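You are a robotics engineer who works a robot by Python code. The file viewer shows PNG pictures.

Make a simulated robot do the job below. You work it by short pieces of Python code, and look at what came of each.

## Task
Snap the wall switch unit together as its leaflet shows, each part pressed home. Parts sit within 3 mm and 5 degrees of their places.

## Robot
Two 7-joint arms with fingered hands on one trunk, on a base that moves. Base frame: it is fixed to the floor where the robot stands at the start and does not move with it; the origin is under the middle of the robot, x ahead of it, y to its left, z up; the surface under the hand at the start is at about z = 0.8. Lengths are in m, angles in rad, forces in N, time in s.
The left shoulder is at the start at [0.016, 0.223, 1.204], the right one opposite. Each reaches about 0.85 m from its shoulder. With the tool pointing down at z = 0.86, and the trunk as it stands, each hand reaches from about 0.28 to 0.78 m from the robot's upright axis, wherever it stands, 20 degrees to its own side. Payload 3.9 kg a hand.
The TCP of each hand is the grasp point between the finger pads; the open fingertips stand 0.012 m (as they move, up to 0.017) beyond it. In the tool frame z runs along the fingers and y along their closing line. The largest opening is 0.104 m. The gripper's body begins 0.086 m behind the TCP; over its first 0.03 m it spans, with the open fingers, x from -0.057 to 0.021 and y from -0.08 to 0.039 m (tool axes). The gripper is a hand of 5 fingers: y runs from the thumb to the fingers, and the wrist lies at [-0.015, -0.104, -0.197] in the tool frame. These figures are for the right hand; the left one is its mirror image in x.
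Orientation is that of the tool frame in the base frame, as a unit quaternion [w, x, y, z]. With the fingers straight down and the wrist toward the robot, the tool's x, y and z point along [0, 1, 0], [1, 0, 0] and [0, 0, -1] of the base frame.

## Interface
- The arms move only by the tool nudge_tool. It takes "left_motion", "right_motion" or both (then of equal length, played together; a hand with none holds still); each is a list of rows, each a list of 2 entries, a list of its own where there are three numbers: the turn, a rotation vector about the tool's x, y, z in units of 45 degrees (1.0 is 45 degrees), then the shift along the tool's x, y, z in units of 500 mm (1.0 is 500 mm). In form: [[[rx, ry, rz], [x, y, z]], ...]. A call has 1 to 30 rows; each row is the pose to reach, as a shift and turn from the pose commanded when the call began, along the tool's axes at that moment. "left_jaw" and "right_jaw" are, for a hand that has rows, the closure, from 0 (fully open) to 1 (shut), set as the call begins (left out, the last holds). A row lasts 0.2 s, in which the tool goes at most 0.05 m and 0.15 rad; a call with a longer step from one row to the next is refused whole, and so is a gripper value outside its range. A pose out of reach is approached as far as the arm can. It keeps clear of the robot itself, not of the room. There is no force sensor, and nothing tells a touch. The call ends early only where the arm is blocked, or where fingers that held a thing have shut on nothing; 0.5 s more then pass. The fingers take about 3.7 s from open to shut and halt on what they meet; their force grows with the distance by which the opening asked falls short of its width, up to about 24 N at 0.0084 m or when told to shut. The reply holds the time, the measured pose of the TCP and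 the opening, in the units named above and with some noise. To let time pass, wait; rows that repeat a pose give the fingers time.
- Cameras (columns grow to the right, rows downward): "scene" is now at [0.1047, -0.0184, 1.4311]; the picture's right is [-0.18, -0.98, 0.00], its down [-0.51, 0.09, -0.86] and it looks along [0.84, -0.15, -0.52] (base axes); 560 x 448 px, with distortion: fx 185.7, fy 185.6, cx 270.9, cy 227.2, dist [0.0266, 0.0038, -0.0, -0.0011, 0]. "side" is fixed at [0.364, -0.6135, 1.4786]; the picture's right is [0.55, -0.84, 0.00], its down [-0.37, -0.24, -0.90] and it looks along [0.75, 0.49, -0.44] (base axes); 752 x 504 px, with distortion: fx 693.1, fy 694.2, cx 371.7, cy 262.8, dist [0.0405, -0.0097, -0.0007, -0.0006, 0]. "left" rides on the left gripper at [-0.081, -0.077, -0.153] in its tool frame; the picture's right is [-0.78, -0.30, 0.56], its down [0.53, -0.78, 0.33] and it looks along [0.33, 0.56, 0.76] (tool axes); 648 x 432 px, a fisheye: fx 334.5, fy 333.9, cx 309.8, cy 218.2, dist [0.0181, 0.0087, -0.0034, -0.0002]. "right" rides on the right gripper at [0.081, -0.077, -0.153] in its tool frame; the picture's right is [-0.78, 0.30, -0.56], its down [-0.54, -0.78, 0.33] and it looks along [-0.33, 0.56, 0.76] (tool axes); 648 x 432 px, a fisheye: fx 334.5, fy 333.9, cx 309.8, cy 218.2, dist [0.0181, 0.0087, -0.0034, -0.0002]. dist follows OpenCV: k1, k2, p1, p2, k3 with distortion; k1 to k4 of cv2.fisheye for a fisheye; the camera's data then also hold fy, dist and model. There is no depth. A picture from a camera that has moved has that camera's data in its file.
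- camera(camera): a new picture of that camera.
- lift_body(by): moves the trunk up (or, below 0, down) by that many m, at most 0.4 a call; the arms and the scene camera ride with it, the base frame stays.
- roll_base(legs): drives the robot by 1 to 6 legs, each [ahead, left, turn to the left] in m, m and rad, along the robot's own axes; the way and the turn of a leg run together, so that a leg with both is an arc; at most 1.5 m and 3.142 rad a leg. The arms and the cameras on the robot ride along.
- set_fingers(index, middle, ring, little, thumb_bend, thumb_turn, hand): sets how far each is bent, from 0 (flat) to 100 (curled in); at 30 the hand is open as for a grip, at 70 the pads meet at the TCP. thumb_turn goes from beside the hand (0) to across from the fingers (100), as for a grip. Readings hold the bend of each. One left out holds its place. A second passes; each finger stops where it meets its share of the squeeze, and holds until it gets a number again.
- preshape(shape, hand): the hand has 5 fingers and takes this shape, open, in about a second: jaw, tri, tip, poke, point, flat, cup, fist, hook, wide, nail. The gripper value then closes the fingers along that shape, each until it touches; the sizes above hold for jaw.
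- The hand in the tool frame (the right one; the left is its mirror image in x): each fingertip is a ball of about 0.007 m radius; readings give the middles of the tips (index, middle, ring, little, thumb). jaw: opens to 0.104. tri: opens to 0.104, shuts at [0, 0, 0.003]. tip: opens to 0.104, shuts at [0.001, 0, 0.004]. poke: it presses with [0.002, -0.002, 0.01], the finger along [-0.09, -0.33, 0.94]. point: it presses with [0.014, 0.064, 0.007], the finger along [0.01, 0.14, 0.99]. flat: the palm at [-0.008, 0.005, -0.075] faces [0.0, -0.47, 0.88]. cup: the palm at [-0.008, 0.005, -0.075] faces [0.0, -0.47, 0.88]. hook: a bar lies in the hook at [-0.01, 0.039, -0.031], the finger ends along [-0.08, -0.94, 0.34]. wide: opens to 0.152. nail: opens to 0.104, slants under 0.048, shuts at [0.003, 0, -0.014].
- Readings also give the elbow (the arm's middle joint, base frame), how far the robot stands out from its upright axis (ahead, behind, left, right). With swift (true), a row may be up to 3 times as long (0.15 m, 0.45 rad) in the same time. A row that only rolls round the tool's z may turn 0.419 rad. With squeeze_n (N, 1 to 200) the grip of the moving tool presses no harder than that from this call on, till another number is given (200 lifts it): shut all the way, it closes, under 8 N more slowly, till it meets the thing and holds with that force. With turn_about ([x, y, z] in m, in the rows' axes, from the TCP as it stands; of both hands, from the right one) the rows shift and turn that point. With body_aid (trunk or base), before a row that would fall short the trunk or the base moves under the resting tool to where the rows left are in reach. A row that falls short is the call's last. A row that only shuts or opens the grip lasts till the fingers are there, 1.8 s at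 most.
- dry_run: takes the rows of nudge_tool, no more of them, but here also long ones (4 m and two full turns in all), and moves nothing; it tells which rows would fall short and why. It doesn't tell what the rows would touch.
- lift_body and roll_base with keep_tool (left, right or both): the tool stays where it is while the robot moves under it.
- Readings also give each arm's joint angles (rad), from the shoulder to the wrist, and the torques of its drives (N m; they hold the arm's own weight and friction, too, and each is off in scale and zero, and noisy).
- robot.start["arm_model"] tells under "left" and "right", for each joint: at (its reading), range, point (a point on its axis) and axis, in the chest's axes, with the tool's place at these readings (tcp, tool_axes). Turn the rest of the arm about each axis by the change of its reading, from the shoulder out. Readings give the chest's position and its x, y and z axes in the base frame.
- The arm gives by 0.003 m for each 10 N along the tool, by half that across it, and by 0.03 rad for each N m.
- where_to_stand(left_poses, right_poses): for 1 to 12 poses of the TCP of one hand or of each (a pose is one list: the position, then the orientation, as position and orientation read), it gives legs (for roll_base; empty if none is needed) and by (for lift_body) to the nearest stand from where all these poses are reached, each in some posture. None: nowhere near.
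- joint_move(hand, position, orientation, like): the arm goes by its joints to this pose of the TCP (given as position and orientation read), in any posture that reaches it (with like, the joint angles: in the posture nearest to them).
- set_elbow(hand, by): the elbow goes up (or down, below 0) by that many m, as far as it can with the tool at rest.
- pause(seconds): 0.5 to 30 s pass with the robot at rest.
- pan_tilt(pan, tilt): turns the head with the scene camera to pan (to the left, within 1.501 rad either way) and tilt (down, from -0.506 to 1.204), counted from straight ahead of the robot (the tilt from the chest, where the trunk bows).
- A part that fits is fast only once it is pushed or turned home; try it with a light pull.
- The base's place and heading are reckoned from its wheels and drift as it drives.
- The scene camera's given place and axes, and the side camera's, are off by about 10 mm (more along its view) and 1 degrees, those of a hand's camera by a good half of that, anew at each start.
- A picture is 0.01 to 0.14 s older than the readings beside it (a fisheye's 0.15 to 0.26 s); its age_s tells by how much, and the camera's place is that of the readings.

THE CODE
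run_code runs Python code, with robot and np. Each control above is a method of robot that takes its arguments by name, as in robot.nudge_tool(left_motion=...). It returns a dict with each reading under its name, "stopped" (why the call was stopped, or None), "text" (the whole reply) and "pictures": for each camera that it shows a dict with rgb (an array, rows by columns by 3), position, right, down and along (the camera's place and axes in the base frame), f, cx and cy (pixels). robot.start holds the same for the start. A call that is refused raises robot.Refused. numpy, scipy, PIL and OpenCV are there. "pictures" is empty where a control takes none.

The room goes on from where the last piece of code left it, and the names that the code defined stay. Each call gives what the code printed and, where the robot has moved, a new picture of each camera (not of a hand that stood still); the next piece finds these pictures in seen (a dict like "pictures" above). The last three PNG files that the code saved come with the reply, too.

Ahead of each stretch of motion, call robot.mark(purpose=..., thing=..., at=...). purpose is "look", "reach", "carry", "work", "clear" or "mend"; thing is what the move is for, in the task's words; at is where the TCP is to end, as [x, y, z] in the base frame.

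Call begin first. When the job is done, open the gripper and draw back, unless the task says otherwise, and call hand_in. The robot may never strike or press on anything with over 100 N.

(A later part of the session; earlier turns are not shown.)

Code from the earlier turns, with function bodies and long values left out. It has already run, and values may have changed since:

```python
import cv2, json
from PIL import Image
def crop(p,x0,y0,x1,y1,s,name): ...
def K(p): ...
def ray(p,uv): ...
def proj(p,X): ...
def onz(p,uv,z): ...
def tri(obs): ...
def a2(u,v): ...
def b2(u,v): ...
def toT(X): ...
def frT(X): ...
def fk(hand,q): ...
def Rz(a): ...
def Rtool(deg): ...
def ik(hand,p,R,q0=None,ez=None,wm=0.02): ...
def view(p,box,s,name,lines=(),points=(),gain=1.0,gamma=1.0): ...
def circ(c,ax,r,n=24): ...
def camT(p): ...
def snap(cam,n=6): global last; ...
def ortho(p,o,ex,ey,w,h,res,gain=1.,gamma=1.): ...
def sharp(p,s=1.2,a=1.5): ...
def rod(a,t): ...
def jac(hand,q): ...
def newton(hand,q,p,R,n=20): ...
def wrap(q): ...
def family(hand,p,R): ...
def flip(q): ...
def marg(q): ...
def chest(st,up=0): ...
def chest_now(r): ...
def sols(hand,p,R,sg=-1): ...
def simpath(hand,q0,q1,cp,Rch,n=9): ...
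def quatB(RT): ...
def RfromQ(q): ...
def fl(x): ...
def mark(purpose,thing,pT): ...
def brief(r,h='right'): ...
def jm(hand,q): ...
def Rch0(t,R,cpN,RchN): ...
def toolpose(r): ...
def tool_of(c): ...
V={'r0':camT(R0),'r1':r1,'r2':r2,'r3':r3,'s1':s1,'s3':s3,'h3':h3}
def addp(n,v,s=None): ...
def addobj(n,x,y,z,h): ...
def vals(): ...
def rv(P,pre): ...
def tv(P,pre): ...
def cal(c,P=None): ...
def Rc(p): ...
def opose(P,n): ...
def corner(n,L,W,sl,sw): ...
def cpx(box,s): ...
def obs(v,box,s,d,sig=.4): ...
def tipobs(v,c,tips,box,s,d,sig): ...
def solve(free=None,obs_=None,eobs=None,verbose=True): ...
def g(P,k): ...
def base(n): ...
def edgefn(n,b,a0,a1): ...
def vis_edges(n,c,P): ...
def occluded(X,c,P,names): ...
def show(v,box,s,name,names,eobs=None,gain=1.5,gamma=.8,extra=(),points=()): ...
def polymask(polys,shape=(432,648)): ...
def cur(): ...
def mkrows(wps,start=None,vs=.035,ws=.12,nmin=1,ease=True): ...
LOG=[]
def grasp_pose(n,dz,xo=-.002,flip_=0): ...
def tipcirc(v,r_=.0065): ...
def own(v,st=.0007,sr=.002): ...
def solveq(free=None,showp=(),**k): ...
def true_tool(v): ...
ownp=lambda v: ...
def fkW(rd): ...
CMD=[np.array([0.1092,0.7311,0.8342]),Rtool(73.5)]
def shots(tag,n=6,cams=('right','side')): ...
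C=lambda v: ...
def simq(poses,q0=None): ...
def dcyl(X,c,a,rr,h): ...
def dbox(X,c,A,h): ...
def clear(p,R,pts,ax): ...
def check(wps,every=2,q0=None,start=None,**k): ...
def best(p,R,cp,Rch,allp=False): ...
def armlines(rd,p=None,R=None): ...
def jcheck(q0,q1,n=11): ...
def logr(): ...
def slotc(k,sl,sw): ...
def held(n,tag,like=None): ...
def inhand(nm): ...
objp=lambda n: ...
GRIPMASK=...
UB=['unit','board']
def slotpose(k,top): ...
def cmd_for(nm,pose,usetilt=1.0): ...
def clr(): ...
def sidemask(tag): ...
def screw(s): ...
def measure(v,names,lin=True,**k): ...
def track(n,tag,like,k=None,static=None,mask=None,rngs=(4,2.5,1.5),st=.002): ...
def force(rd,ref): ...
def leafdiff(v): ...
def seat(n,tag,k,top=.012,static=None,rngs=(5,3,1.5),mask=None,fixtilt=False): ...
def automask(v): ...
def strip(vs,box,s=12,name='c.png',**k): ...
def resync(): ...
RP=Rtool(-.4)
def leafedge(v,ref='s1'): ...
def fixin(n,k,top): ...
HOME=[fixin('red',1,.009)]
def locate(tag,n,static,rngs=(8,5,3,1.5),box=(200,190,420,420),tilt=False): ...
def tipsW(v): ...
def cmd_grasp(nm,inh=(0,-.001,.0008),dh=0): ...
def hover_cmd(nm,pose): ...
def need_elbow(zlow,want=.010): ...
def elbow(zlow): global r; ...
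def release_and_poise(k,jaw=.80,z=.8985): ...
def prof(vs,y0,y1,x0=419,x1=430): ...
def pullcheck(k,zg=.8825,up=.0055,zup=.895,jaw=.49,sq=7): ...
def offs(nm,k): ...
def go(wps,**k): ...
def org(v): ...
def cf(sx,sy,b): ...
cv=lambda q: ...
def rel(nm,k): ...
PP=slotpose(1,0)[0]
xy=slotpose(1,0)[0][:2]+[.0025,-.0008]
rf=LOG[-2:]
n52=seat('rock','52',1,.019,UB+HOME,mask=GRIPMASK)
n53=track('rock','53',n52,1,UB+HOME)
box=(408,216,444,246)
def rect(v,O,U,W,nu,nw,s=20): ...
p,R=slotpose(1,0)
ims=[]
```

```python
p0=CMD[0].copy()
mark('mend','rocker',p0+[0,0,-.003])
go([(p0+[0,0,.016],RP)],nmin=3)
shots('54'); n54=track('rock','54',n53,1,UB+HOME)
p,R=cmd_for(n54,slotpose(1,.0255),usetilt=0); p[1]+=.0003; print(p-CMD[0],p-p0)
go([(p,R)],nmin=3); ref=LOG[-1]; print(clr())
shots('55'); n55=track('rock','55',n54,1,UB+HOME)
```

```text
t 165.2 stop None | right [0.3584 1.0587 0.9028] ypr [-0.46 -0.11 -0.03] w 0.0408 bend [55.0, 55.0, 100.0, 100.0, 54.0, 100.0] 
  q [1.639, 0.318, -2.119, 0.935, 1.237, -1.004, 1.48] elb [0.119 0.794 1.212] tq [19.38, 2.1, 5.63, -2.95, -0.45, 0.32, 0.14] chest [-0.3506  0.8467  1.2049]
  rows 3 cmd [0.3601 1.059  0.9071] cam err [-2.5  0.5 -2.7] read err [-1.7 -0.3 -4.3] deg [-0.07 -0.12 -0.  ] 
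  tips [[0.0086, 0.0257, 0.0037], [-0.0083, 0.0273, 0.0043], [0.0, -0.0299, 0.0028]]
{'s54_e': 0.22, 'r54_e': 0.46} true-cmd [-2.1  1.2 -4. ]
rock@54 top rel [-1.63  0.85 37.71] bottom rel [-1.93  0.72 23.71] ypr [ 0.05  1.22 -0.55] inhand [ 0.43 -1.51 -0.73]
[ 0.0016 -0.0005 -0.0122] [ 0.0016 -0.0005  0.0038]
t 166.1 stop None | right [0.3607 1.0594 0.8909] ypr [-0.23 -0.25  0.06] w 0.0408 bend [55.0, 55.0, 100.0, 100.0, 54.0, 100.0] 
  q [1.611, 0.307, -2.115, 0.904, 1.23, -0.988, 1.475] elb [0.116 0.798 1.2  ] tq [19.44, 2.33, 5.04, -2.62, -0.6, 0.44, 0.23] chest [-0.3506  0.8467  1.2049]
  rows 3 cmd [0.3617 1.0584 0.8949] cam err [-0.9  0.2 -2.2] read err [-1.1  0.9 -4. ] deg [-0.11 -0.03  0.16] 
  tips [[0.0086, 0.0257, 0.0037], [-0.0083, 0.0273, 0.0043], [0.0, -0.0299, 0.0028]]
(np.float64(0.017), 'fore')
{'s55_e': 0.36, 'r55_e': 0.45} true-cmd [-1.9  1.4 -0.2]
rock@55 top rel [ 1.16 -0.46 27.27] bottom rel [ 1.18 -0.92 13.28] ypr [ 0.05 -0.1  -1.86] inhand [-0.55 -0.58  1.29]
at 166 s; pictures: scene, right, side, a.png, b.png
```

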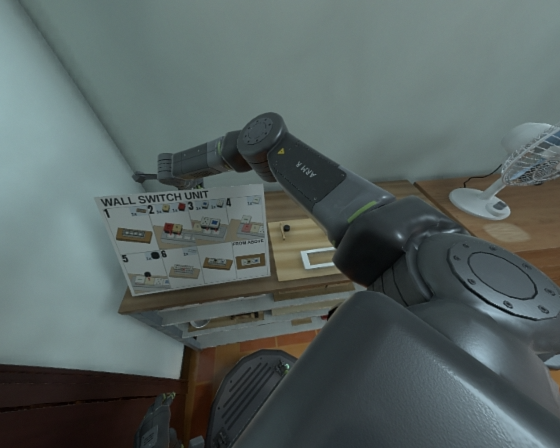

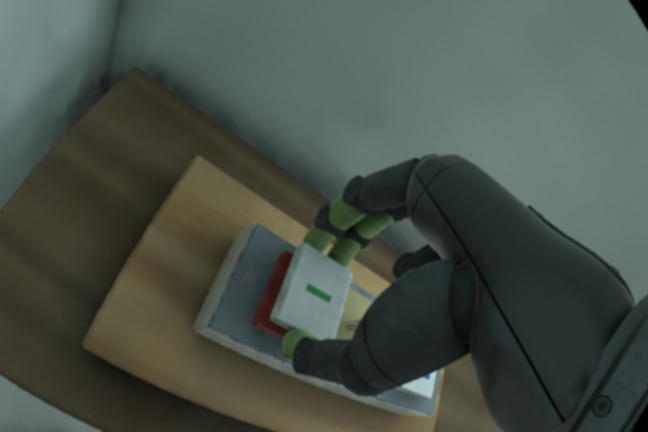

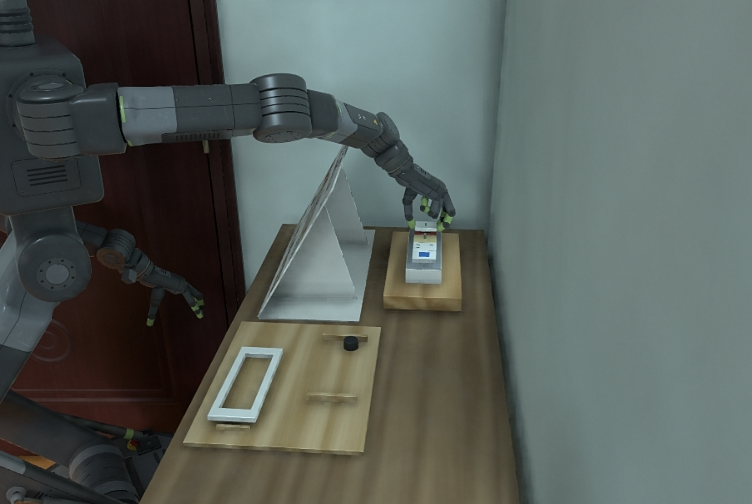

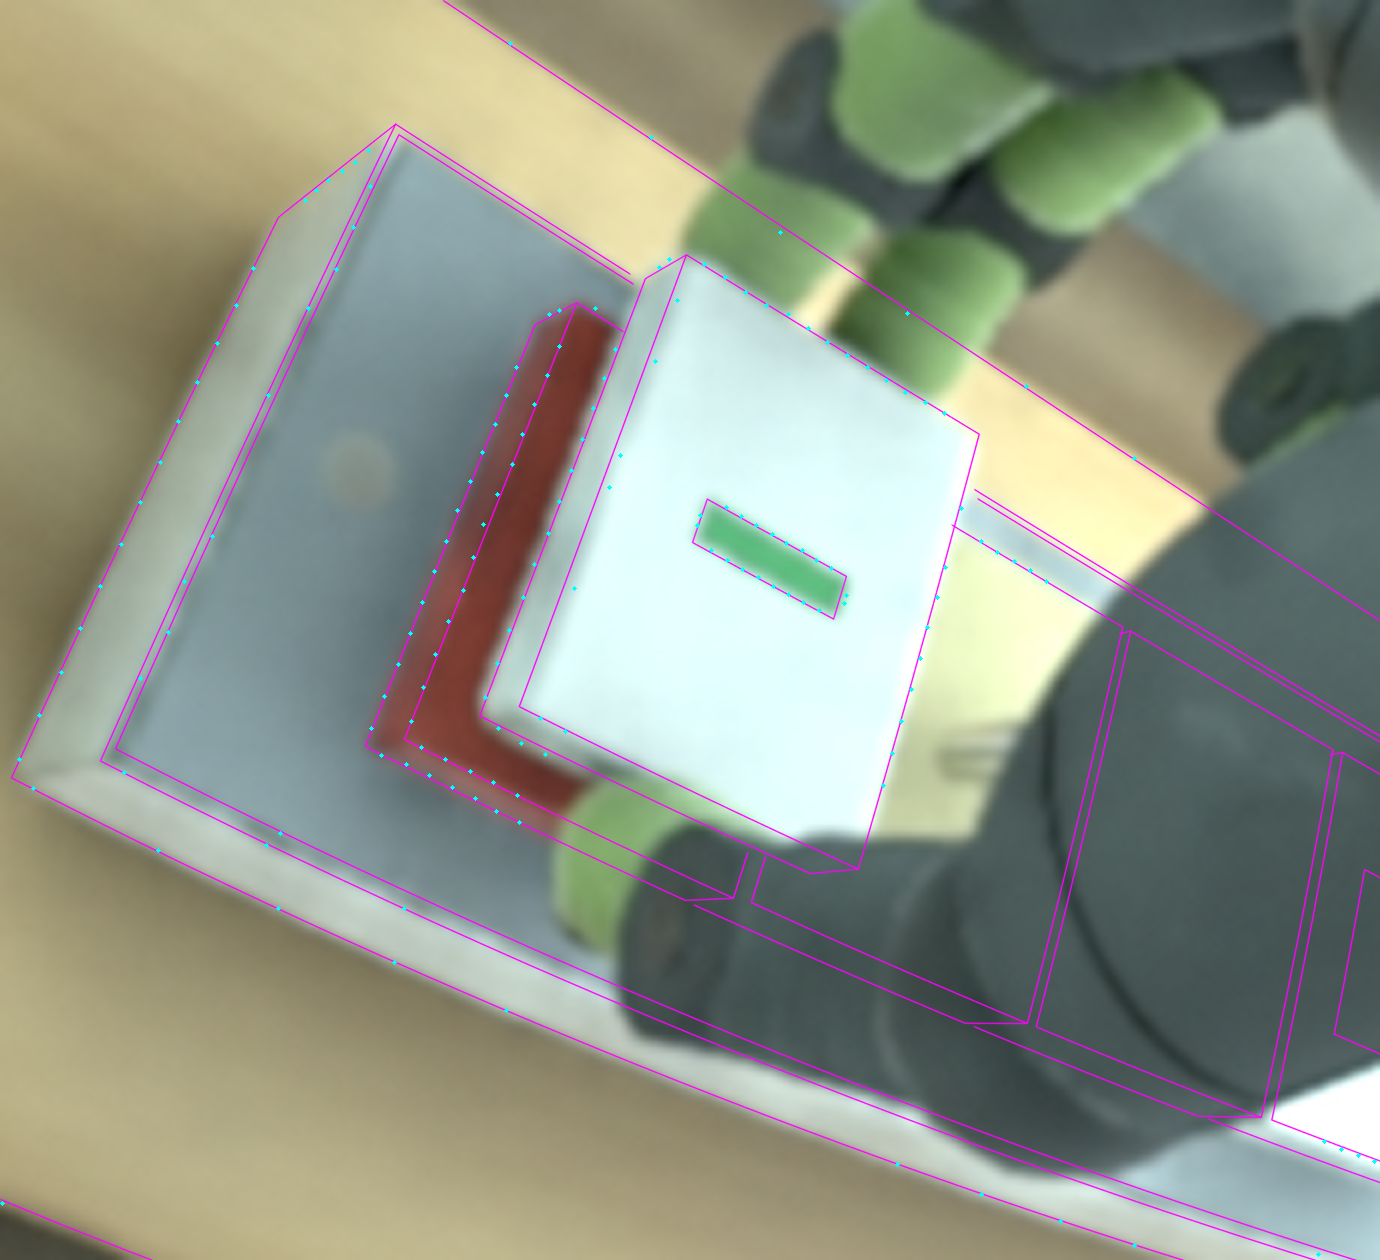

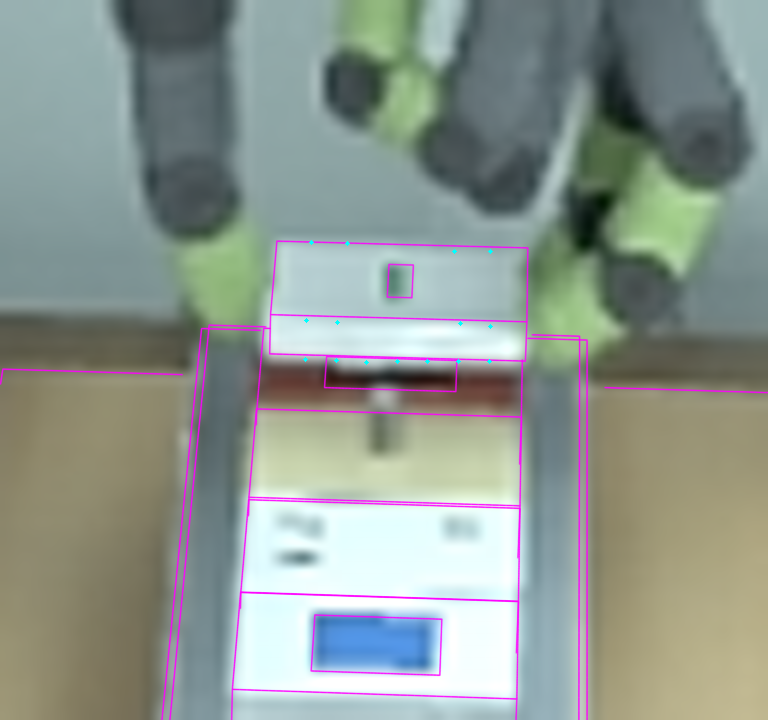

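```python
d_=np.array([-.0011,.0009,0])
go([(CMD[0]+d_+[0,0,-.002],CMD[1]),(CMD[0]+d_+[0,0,-.0077],CMD[1])],vs=.002)
print('F',force(LOG[-1],ref),clr())
shots('56'); n56=track('rock','56',n55,1,UB+HOME)
```

```text
t 167.6 stop None | right [0.36   1.0584 0.8853] ypr [-0.34  0.08  0.14] w 0.0408 bend [55.0, 55.0, 100.0, 100.0, 54.0, 100.0] 
  q [1.597, 0.304, -2.115, 0.895, 1.222, -0.981, 1.482] elb [0.117 0.802 1.197] tq [18.24, 2.13, 5.25, -2.56, -0.3, 0.37, 0.13] chest [-0.3509  0.8465  1.2049]
  rows 6 cmd [0.3606 1.0593 0.8872] cam err [-0.8 -0.7 -2.6] read err [-0.6 -1.  -1.9] deg [-0.05 -0.08  0.03] 
  tips [[0.0086, 0.0257, 0.0037], [-0.0083, 0.0273, 0.0043], [0.0, -0.0299, 0.0028]]
F [1.1 0.2 0.8] (np.float64(0.014), 'fore')
{'r56_e': 0.43, 's56_e': 0.52} true-cmd [-1.5  0.7 -1.7]
rock@56 top rel [-0.37  0.51 19.96] bottom rel [-0.21  0.6   5.96] ypr [ 0.56 -0.65  0.37] inhand [ 0.26 -1.37 -0.64]
at 168 s; pictures: scene, right, side, a.png, b.png
```

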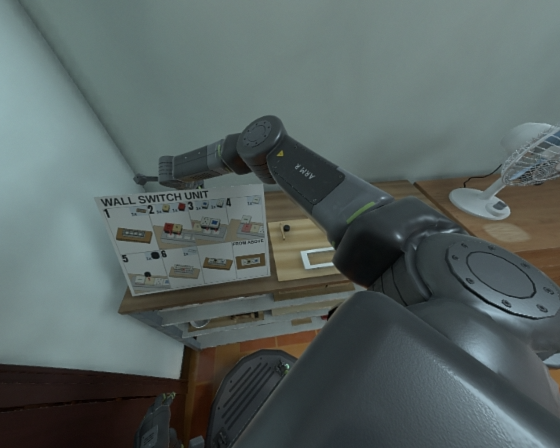

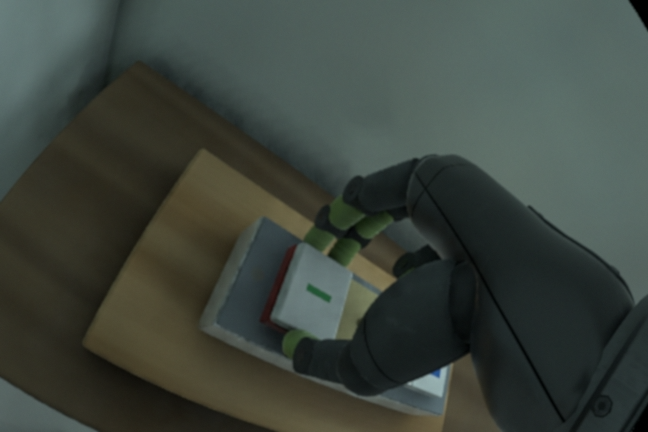

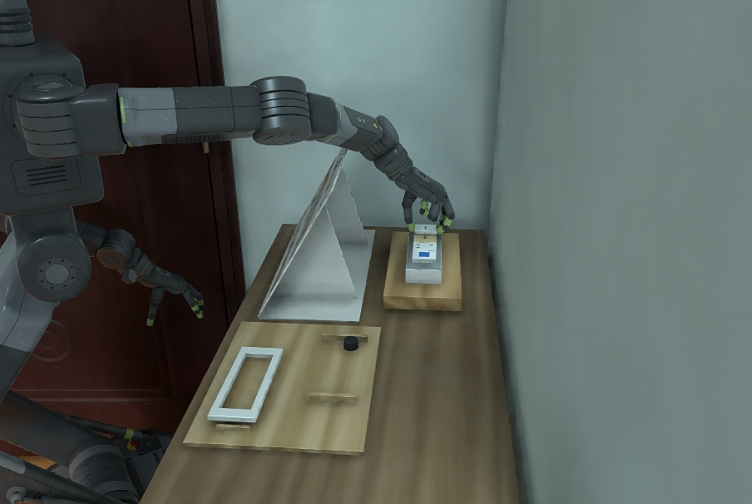

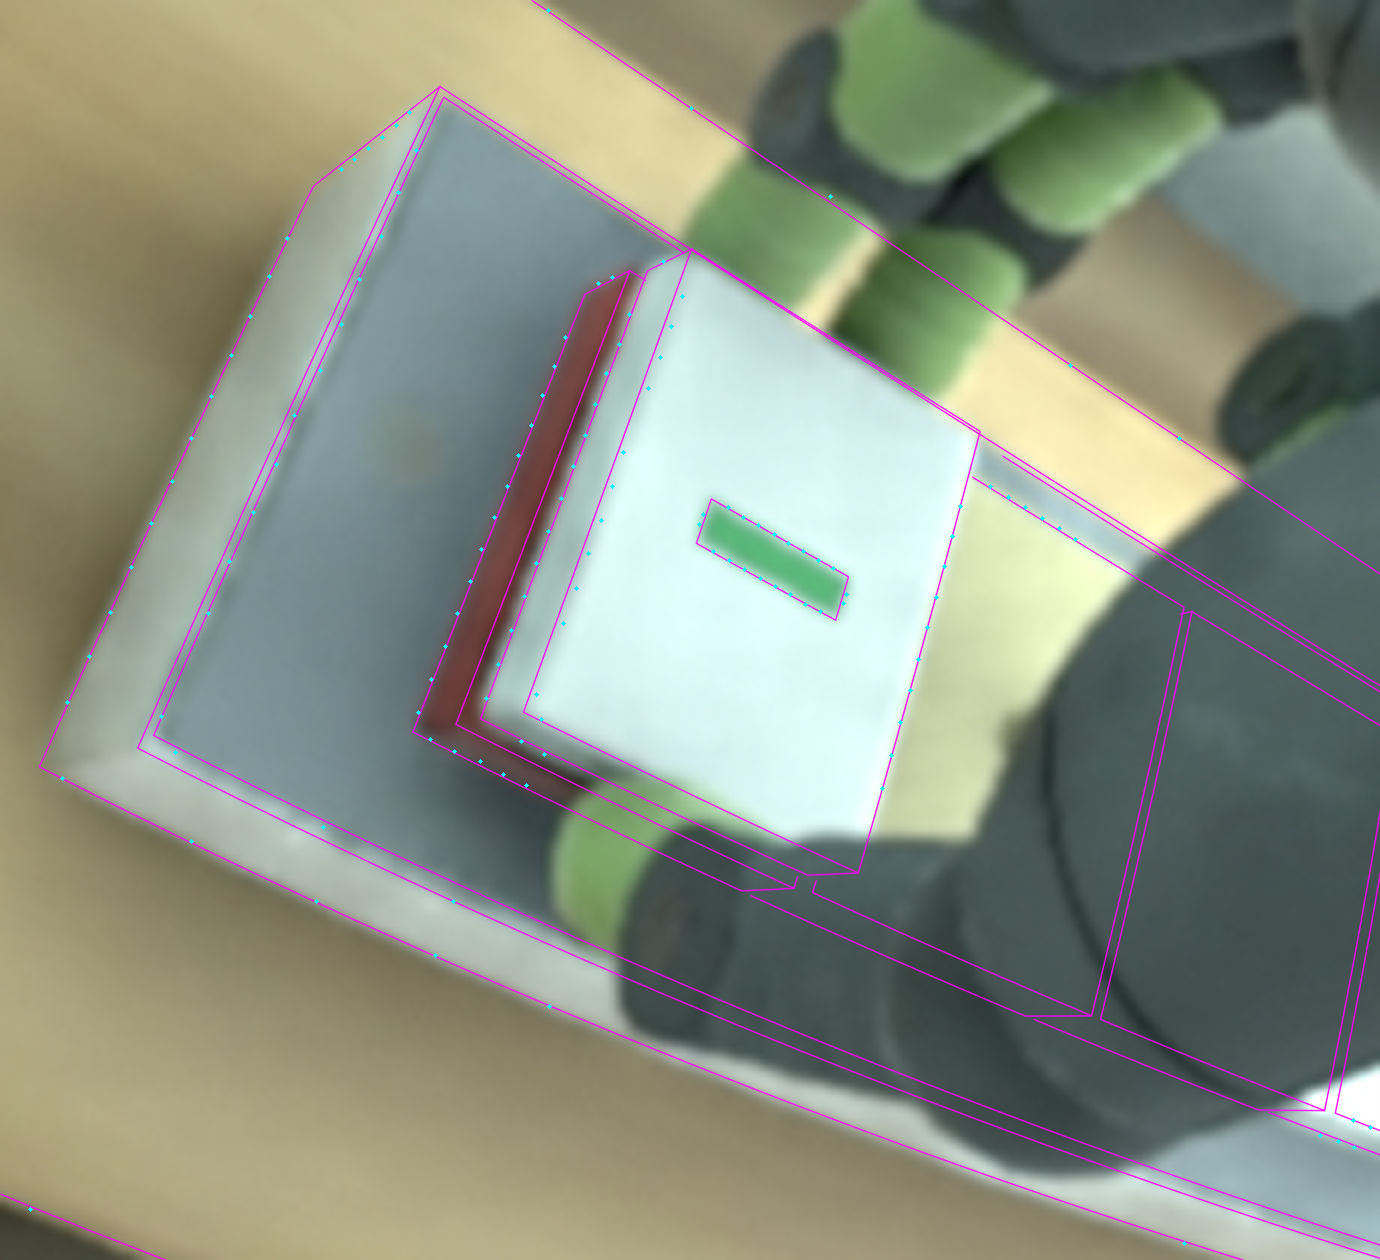

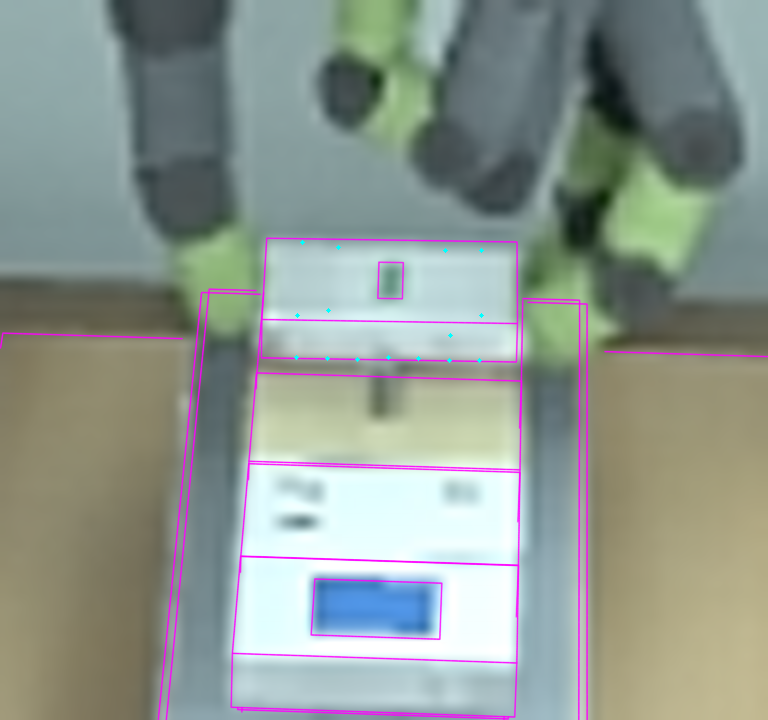

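```python
mark('work','rocker',np.r_[slotpose(1,0)[0][:2],.8855])
go([tuple(CMD)],jaw=.49,sq=200)
go([([PP[0]+.0018,PP[1]-.0008,.9055],RP)],nmin=2)
go([tuple(CMD)],jaw=.90)
ref=LOG[-2:]; need_elbow(.894)
go([(np.r_[CMD[0][:2],.8855],RP)],vs=.004)
print('F',force(LOG[-1],ref),clr())
shots('57'); n57=seat('rock','57',1,.0187,UB+HOME)
```

```text
t 169.2 stop None | right [0.3596 1.0579 0.8843] ypr [-0.34 -0.11 -0.03] w 0.0526 bend [49.0, 50.0, 96.0, 97.0, 50.0, 100.0] 
  q [1.597, 0.302, -2.115, 0.895, 1.222, -0.979, 1.482] elb [0.117 0.802 1.197] tq [19.49, 2.69, 5.25, -2.61, -0.51, 0.36, 0.19] chest [-0.3506  0.8467  1.2049]
  rows 1 cmd [0.3606 1.0593 0.8872] cam err [-2.  -1.7 -2.4] read err [-1.1 -1.4 -2.9] deg [-0.07  0.01  0.01] 
  tips [[0.0087, 0.0338, 0.0035], [-0.0087, 0.0337, 0.005], [-0.0007, -0.0354, 0.0029]]
t 170.0 stop None | right [0.3588 1.0559 0.9021] ypr [-0.34 -0.11 -0.03] w 0.0526 bend [49.0, 50.0, 95.0, 96.0, 50.0, 100.0] 
  q [1.628, 0.323, -2.105, 0.935, 1.222, -1.007, 1.48] elb [0.119 0.793 1.207] tq [19.94, 3.01, 5.71, -2.34, -0.43, 0.29, 0.15] chest [-0.3508  0.8467  1.2049]
  rows 2 cmd [0.3599 1.059  0.9055] cam err [ 0.  -0.5 -5.5] read err [-1.1 -3.1 -3.4] deg [-0.08 -0.06  0.04] 
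  tips [[0.0087, 0.0338, 0.0035], [-0.0087, 0.0337, 0.005], [-0.0007, -0.0354, 0.0029]]
t 171.4 stop None | right [0.3589 1.056  0.9025] ypr [-0.34 -0.11 -0.03] w 0.009 bend [65.0, 66.0, 95.0, 96.0, 66.0, 100.0] 
  q [1.63, 0.323, -2.103, 0.937, 1.222, -1.007, 1.48] elb [0.119 0.793 1.207] tq [19.13, 2.4, 5.46, -2.57, -0.5, 0.35, 0.18] chest [-0.3507  0.8466  1.2049]
  rows 1 cmd [0.3599 1.059  0.9055] cam err [ 0.2 -0.4 -5.2] read err [-1. -3. -3.] deg [-0.06 -0.04  0.03] 
  tips [[0.0082, 0.0114, 0.0036], [-0.0093, 0.0122, 0.0035], [0.0003, -0.0136, 0.003]]
clearance at low pose now 0.019 raise by -0.02
t 173.0 stop None | right [0.36   1.0578 0.8965] ypr [-0.45 -0.5   0.58] w 0.0118 bend [66.0, 66.0, 95.0, 96.0, 65.0, 100.0] 
  q [1.618, 0.305, -2.131, 0.902, 1.243, -0.976, 1.482] elb [0.115 0.799 1.204] tq [4.34, 1.55, 1.45, 0.34, 0.85, 0.42, -0.01] chest [-0.354   0.8462  1.2055]
  rows 7 cmd [0.3599 1.059  0.8855] cam err [-0.6 -0.9 11.2] read err [ 0.  -1.2 11. ] deg [ 0.48 -0.32 -0.09] 
  tips [[0.0089, 0.0117, 0.0037], [-0.0093, 0.0122, 0.0035], [0.0003, -0.0136, 0.003]]
F [-4.2 -3.2 24.5] (np.float64(0.019), 'fore')
{'r57_e': 0.43, 's57_e': 0.13} true-cmd [-1.2  1.  11.1]
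rock@57 top rel [-0.38  0.72 19.2 ] bottom rel [-0.31  0.44  5.2 ] ypr [ 0.73 -0.29 -1.14] inhand [ 0.38 -1.02 11.24]
at 173 s; pictures: scene, right, side, a.png, b.png
```

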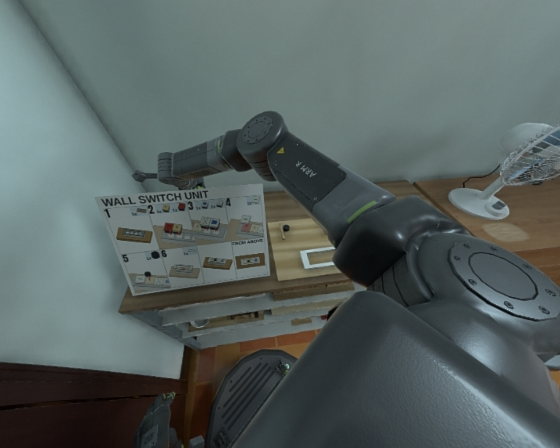

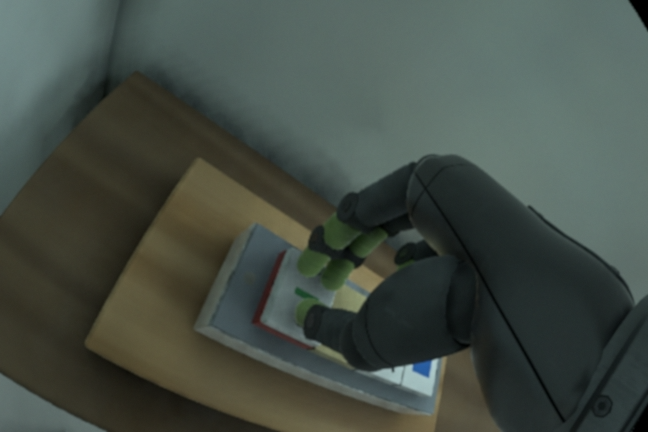

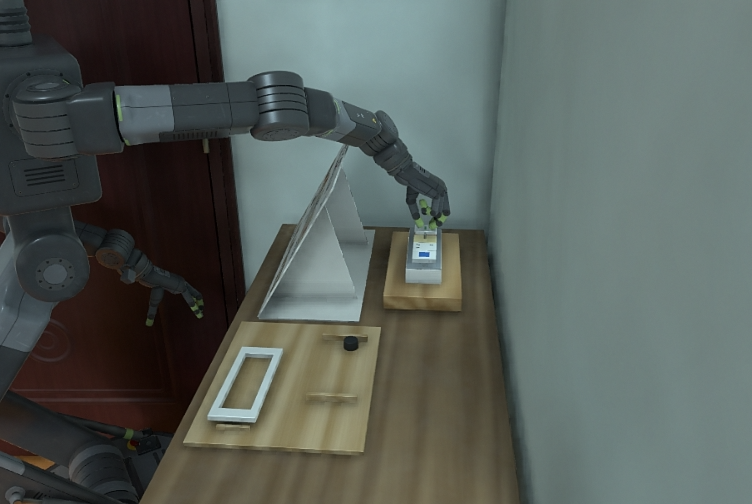

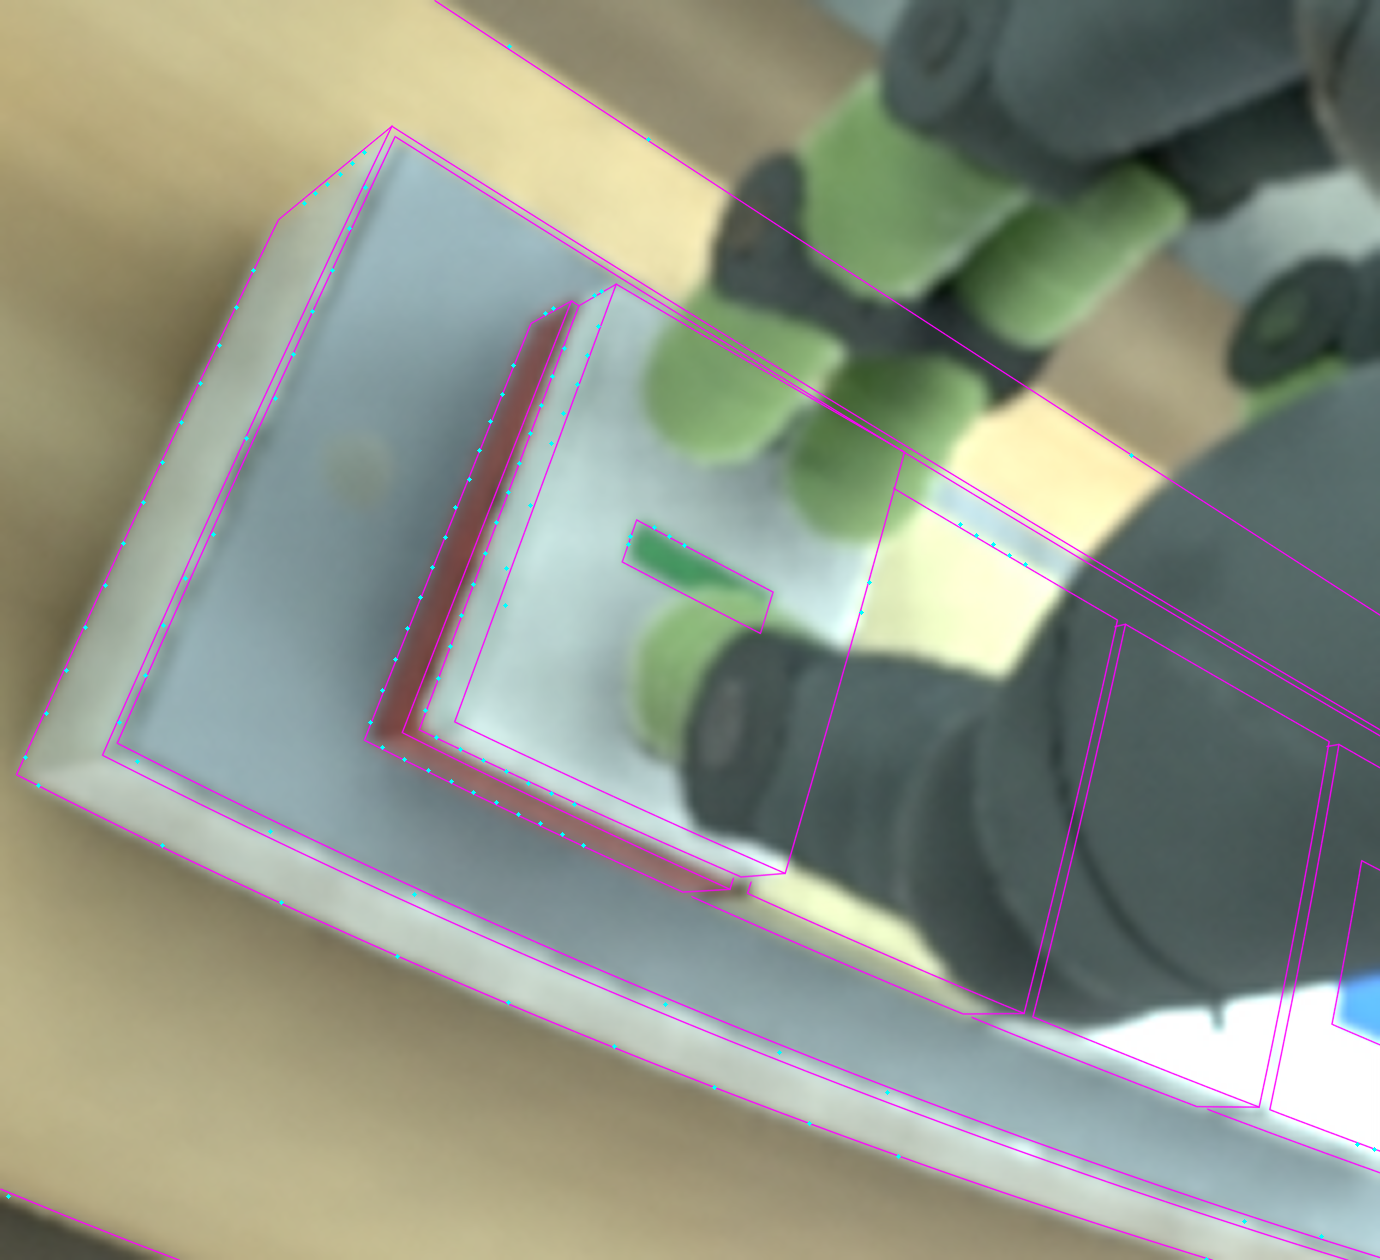

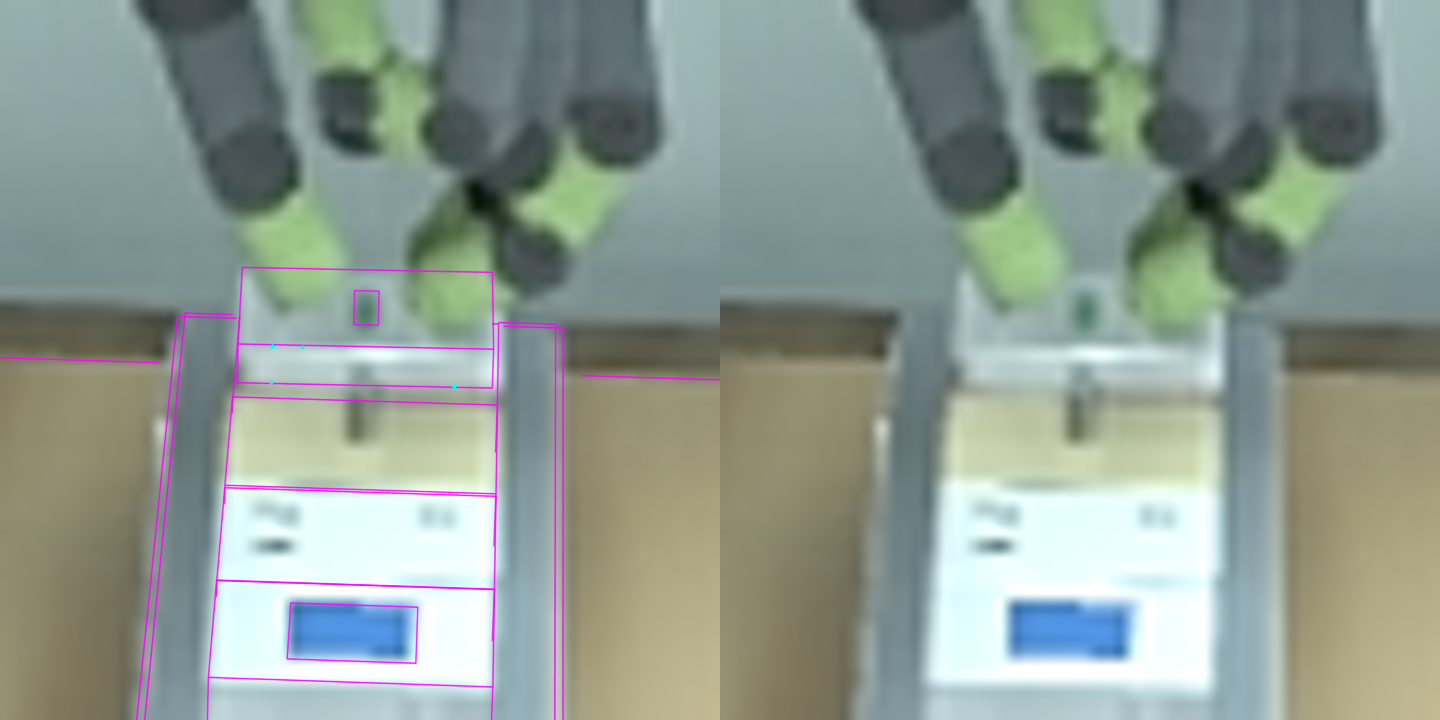

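```python
mark('work','rocker',np.r_[slotpose(1,0)[0][:2],.891])
xy=np.array([.3598,1.0592])
go([(np.r_[xy,.904],RP)],nmin=2)
go([tuple(CMD)],jaw=.50)
rf=LOG[-2:]
go([(np.r_[xy,.8872],RP)],nmin=3)
go([tuple(CMD)],jaw=1.0,sq=7)
shots('58'); n58=seat('rock','58',1,.019,UB+HOME,mask=GRIPMASK)
go([(CMD[0]+[0,0,.0036],RP)],nmin=3); print('F',force(LOG[-1],rf),force(LOG[-2],rf),force(LOG[-3],rf))
shots('59'); n59=seat('rock','59',1,.019,UB+HOME,mask=GRIPMASK)
```

```text
t 173.9 stop None | right [0.3592 1.0598 0.9018] ypr [-0.34  0.   -0.  ] w 0.0087 bend [66.0, 66.0, 95.0, 96.0, 67.0, 100.0] 
  q [1.632, 0.312, -2.121, 0.92, 1.241, -0.997, 1.473] elb [0.114 0.8   1.208] tq [18.69, 2.12, 5.17, -2.77, -0.6, 0.33, 0.23] chest [-0.3509  0.848   1.2061]
  rows 2 cmd [0.3598 1.0592 0.904 ] cam err [ 0.1 -0.1 -3.3] read err [-0.6  0.6 -2.2] deg [ 0.05 -0.04  0.11] 
  tips [[0.0089, 0.0117, 0.0037], [-0.0093, 0.0122, 0.0035], [-0.0001, -0.013, 0.0039]]
t 175.1 stop None | right [0.3593 1.0598 0.9022] ypr [-0.34  0.   -0.  ] w 0.0496 bend [50.0, 50.0, 95.0, 96.0, 51.0, 100.0] 
  q [1.632, 0.311, -2.121, 0.92, 1.241, -0.998, 1.473] elb [0.114 0.8   1.208] tq [19.06, 2.56, 5.34, -2.73, -0.53, 0.36, 0.19] chest [-0.3507  0.8479  1.2062]
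  rows 1 cmd [0.3598 1.0592 0.904 ] cam err [ 0.2 -0.2 -3. ] read err [-0.5  0.6 -1.8] deg [ 0.04 -0.05  0.11] 
  tips [[0.0093, 0.0334, 0.0043], [-0.0085, 0.0329, 0.0035], [-0.0003, -0.0332, 0.0033]]
t 176.2 stop None | right [0.3604 1.0583 0.8832] ypr [-0.46 -0.11 -0.03] w 0.0496 bend [50.0, 50.0, 95.0, 96.0, 51.0, 100.0] 
  q [1.595, 0.302, -2.119, 0.892, 1.223, -0.977, 1.482] elb [0.114 0.799 1.198] tq [19.07, 2.28, 5.4, -2.84, -0.45, 0.45, 0.14] chest [-0.3507  0.8479  1.2062]
  rows 3 cmd [0.3598 1.0592 0.8872] cam err [ 1.  -0.5 -1.7] read err [ 0.6 -0.9 -4. ] deg [-0.06 -0.    0.05] 
  tips [[0.0093, 0.0334, 0.0043], [-0.0085, 0.0329, 0.0035], [-0.0003, -0.0332, 0.0033]]
t 177.6 stop None | right [0.3582 1.0591 0.8831] ypr [-0.23  0.   -0.  ] w 0.042 bend [55.0, 55.0, 99.0, 99.0, 54.0, 100.0] 
  q [1.597, 0.302, -2.119, 0.895, 1.223, -0.977, 1.484] elb [0.114 0.799 1.198] tq [20.88, 3.16, 5.42, -3.62, -0.85, 0.46, 0.18] chest [-0.3508  0.8479  1.2062]
  rows 1 cmd [0.3598 1.0592 0.8872] cam err [-0.5  0.3 -3. ] read err [-1.6 -0.1 -4.1] deg [-0.07  0.06  0.09] 
  tips [[0.008, 0.0267, 0.0041], [-0.0086, 0.0266, 0.0043], [0.0003, -0.0297, 0.0022]]
{'r58_e': 0.43, 's58_e': 0.62} true-cmd [-1.   1.4 -3. ]
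rock@58 top rel [-0.02  0.5  18.61] bottom rel [-0.04  0.46  4.61] ypr [ 0.37  0.08 -0.16] inhand [-0.35 -0.67 -0.56]
t 179.3 stop None | right [0.3586 1.0582 0.8855] ypr [-0.34 -0.11 -0.03] w 0.0413 bend [55.0, 55.0, 100.0, 100.0, 54.0, 100.0] 
  q [1.602, 0.305, -2.117, 0.904, 1.222, -0.983, 1.485] elb [0.116 0.8   1.198] tq [19.21, 2.24, 5.13, -2.47, -0.56, 0.39, 0.2] chest [-0.3506  0.848   1.2062]
  rows 3 cmd [0.3598 1.0592 0.8908] cam err [-0.8  0.1 -4.7] read err [-1.2 -1.  -5.3] deg [-0.06 -0.05  0.05] 
  tips [[0.008, 0.0267, 0.0041], [-0.0086, 0.0266, 0.0043], [0.0003, -0.0297, 0.0022]]
F [ 0.2 -0.1 -0.2] [-1.3  0.  -2.1] [ 0.3 -0.2 -0.2]
{'s59_e': 0.38, 'r59_e': 0.35} true-cmd [-0.8  1.1 -2.8]
rock@59 top rel [ 0.67 -0.2  21.53] bottom rel [ 0.55 -0.33  7.53] ypr [-0.17  0.51 -0.53] inhand [-0.66 -0.26  0.3 ]
at 179 s; pictures: scene, right, side, a.png, b.png
```

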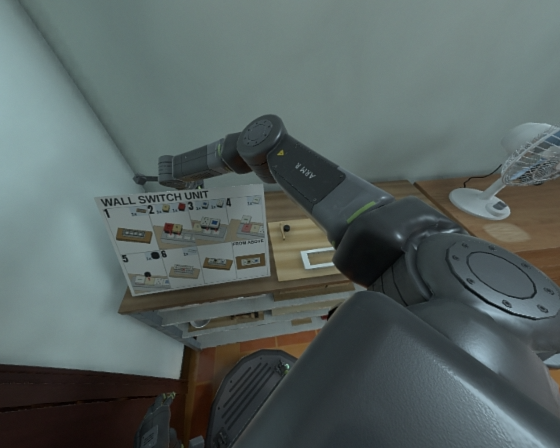

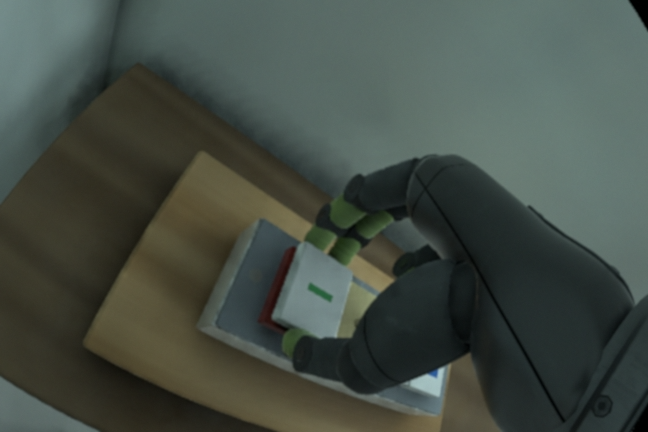

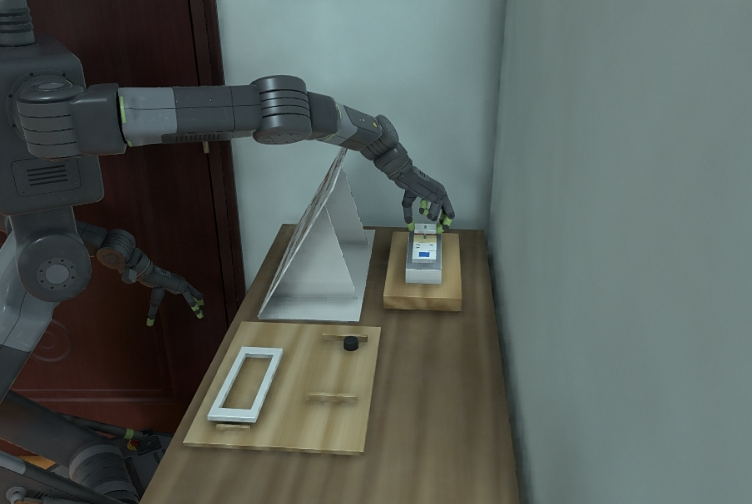

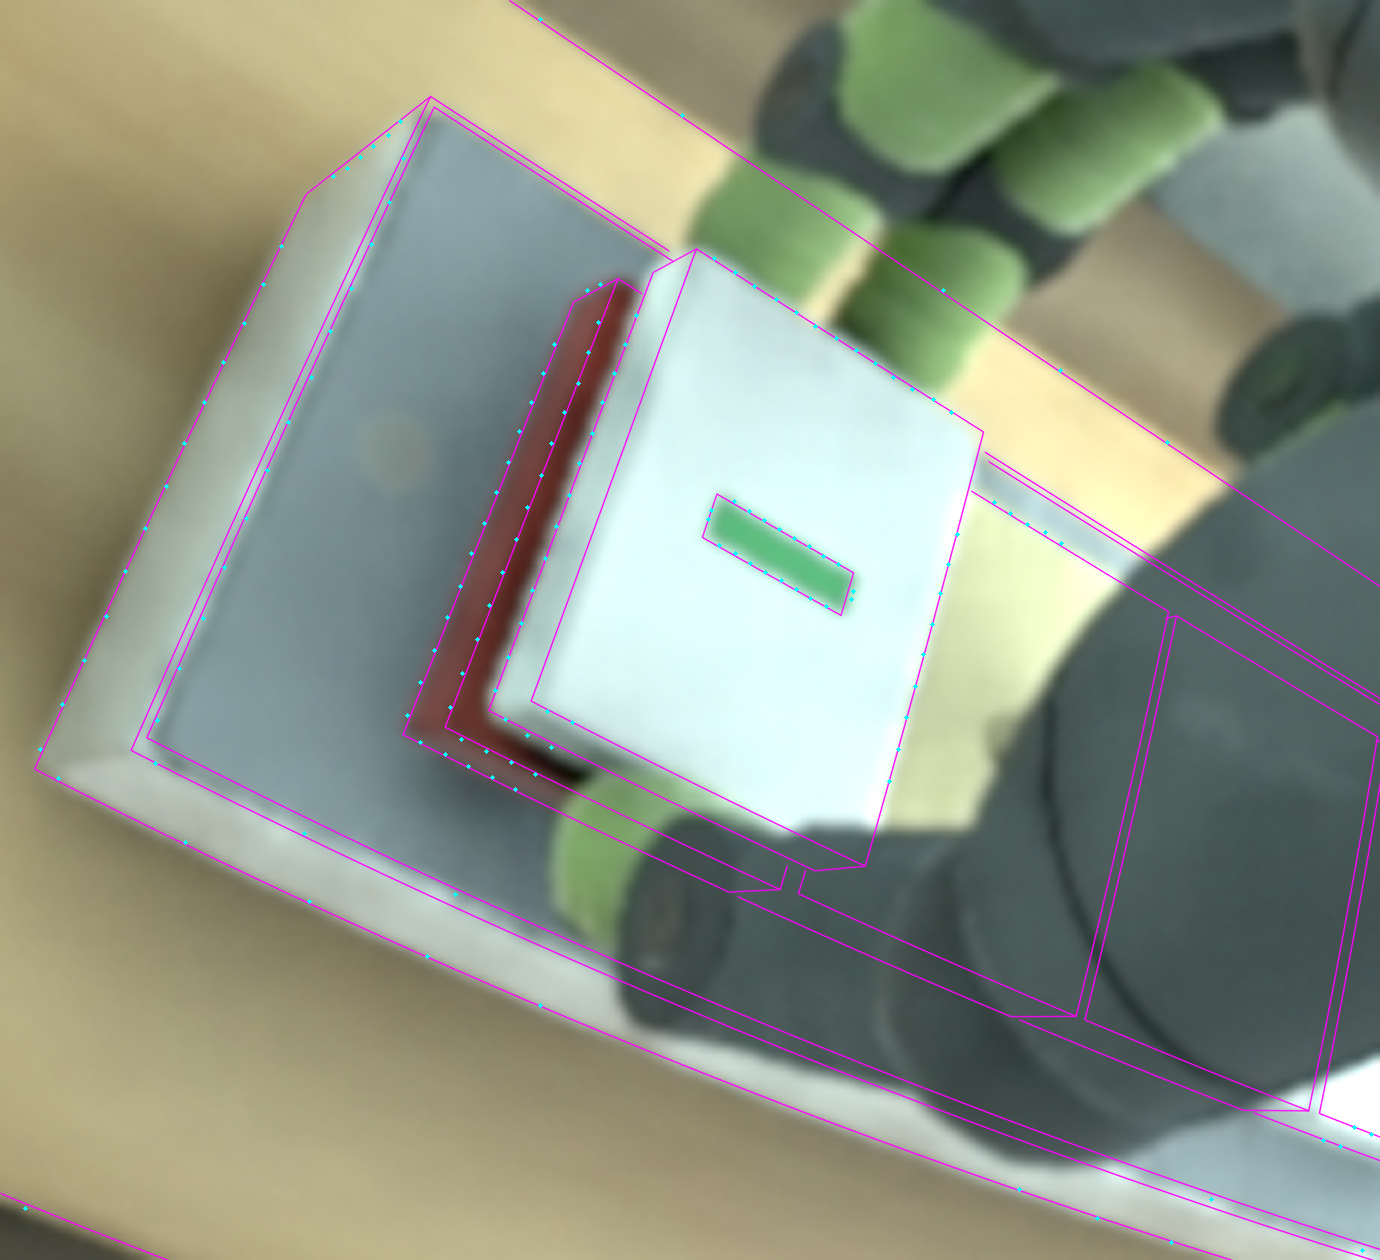

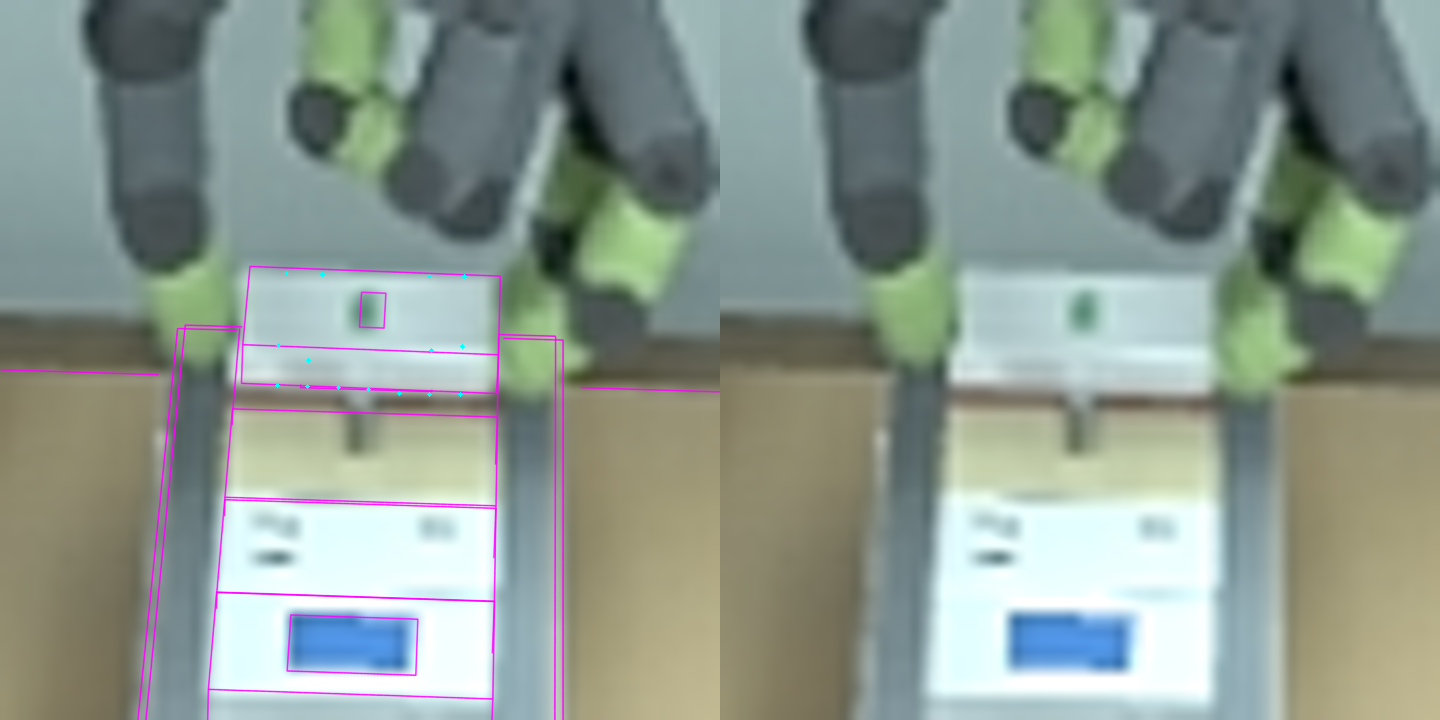

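```python
q=robot.camera(camera='side'); print([k for k in q.keys()]); print(q['text'][:600])
box=(408,216,444,246)
ims=[view(V['s'+t],box,12,None,gain=1.3,gamma=.8) for t in ('50','51','52','57','58','59')]
Image.fromarray(np.vstack([np.hstack(ims[:3]),np.hstack(ims[3:])])).save('b.png')
for t in ('48','51','52','53','56','58','59'):
    im=V['s'+t]['rgb'].astype(float)[221:233,421:430]; g_=np.clip(im[...,1]-im[...,0]-np.median(im[...,1]-im[...,0])-3,0,None)
    yy,xx=np.mgrid[221:233,421:430]; us=np.array([(g_*xx).sum(),(g_*yy).sum()])/g_.sum()
    print(t,us.round(2))
ims=[view(V['r'+t],(240,205,380,365),5,None,gain=1.9,gamma=.8) for t in ('52','58')]
Image.fromarray(np.hstack(ims)).save('a.png')
for i,l in enumerate(LOG):
    if abs(l['cmd'][0][0]-.358)<.006 and .036<l['right_width']<.045 and i>3 and l['cmd'][0][2]>LOG[i-1]['cmd'][0][2]: print(i,round(l['t'],1),l['cmd'][0].round(4),round((l['cmd'][0][2]-LOG[i-1]['cmd'][0][2])*1000,1),force(LOG[i-1],LOG[i-4:i-1]),force(l,LOG[i-4:i-1]))
```

```text
['stopped', 'text', 'taken', 'pictures']
taken
48 [424.91 227.08]
51 [425.06 227.74]
52 [424.96 227.79]
53 [425.3  226.08]
56 [425.2  227.11]
58 [425.02 227.69]
59 [425.   226.56]
Traceback (most recent call last):
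  File "code96", line 12, in <module>
    if abs(l['cmd'][0][0]-.358)<.006 and .036<l['right_width']<.045 and i>3 and l['cmd'][0][2]>LOG[i-1]['cmd'][0][2]: print(i,round(l['t'],1),l['cmd'][0].round(4),round((l['cmd'][0][2]-LOG[i-1]['cmd'][0][2])*1000,1),force(LOG[i-1],LOG[i-4:i-1]),force(l,LOG[i-4:i-1]))
           ~^^^^^^^
KeyError: 'cmd'
at 179 s; pictures: b.png, a.png
```

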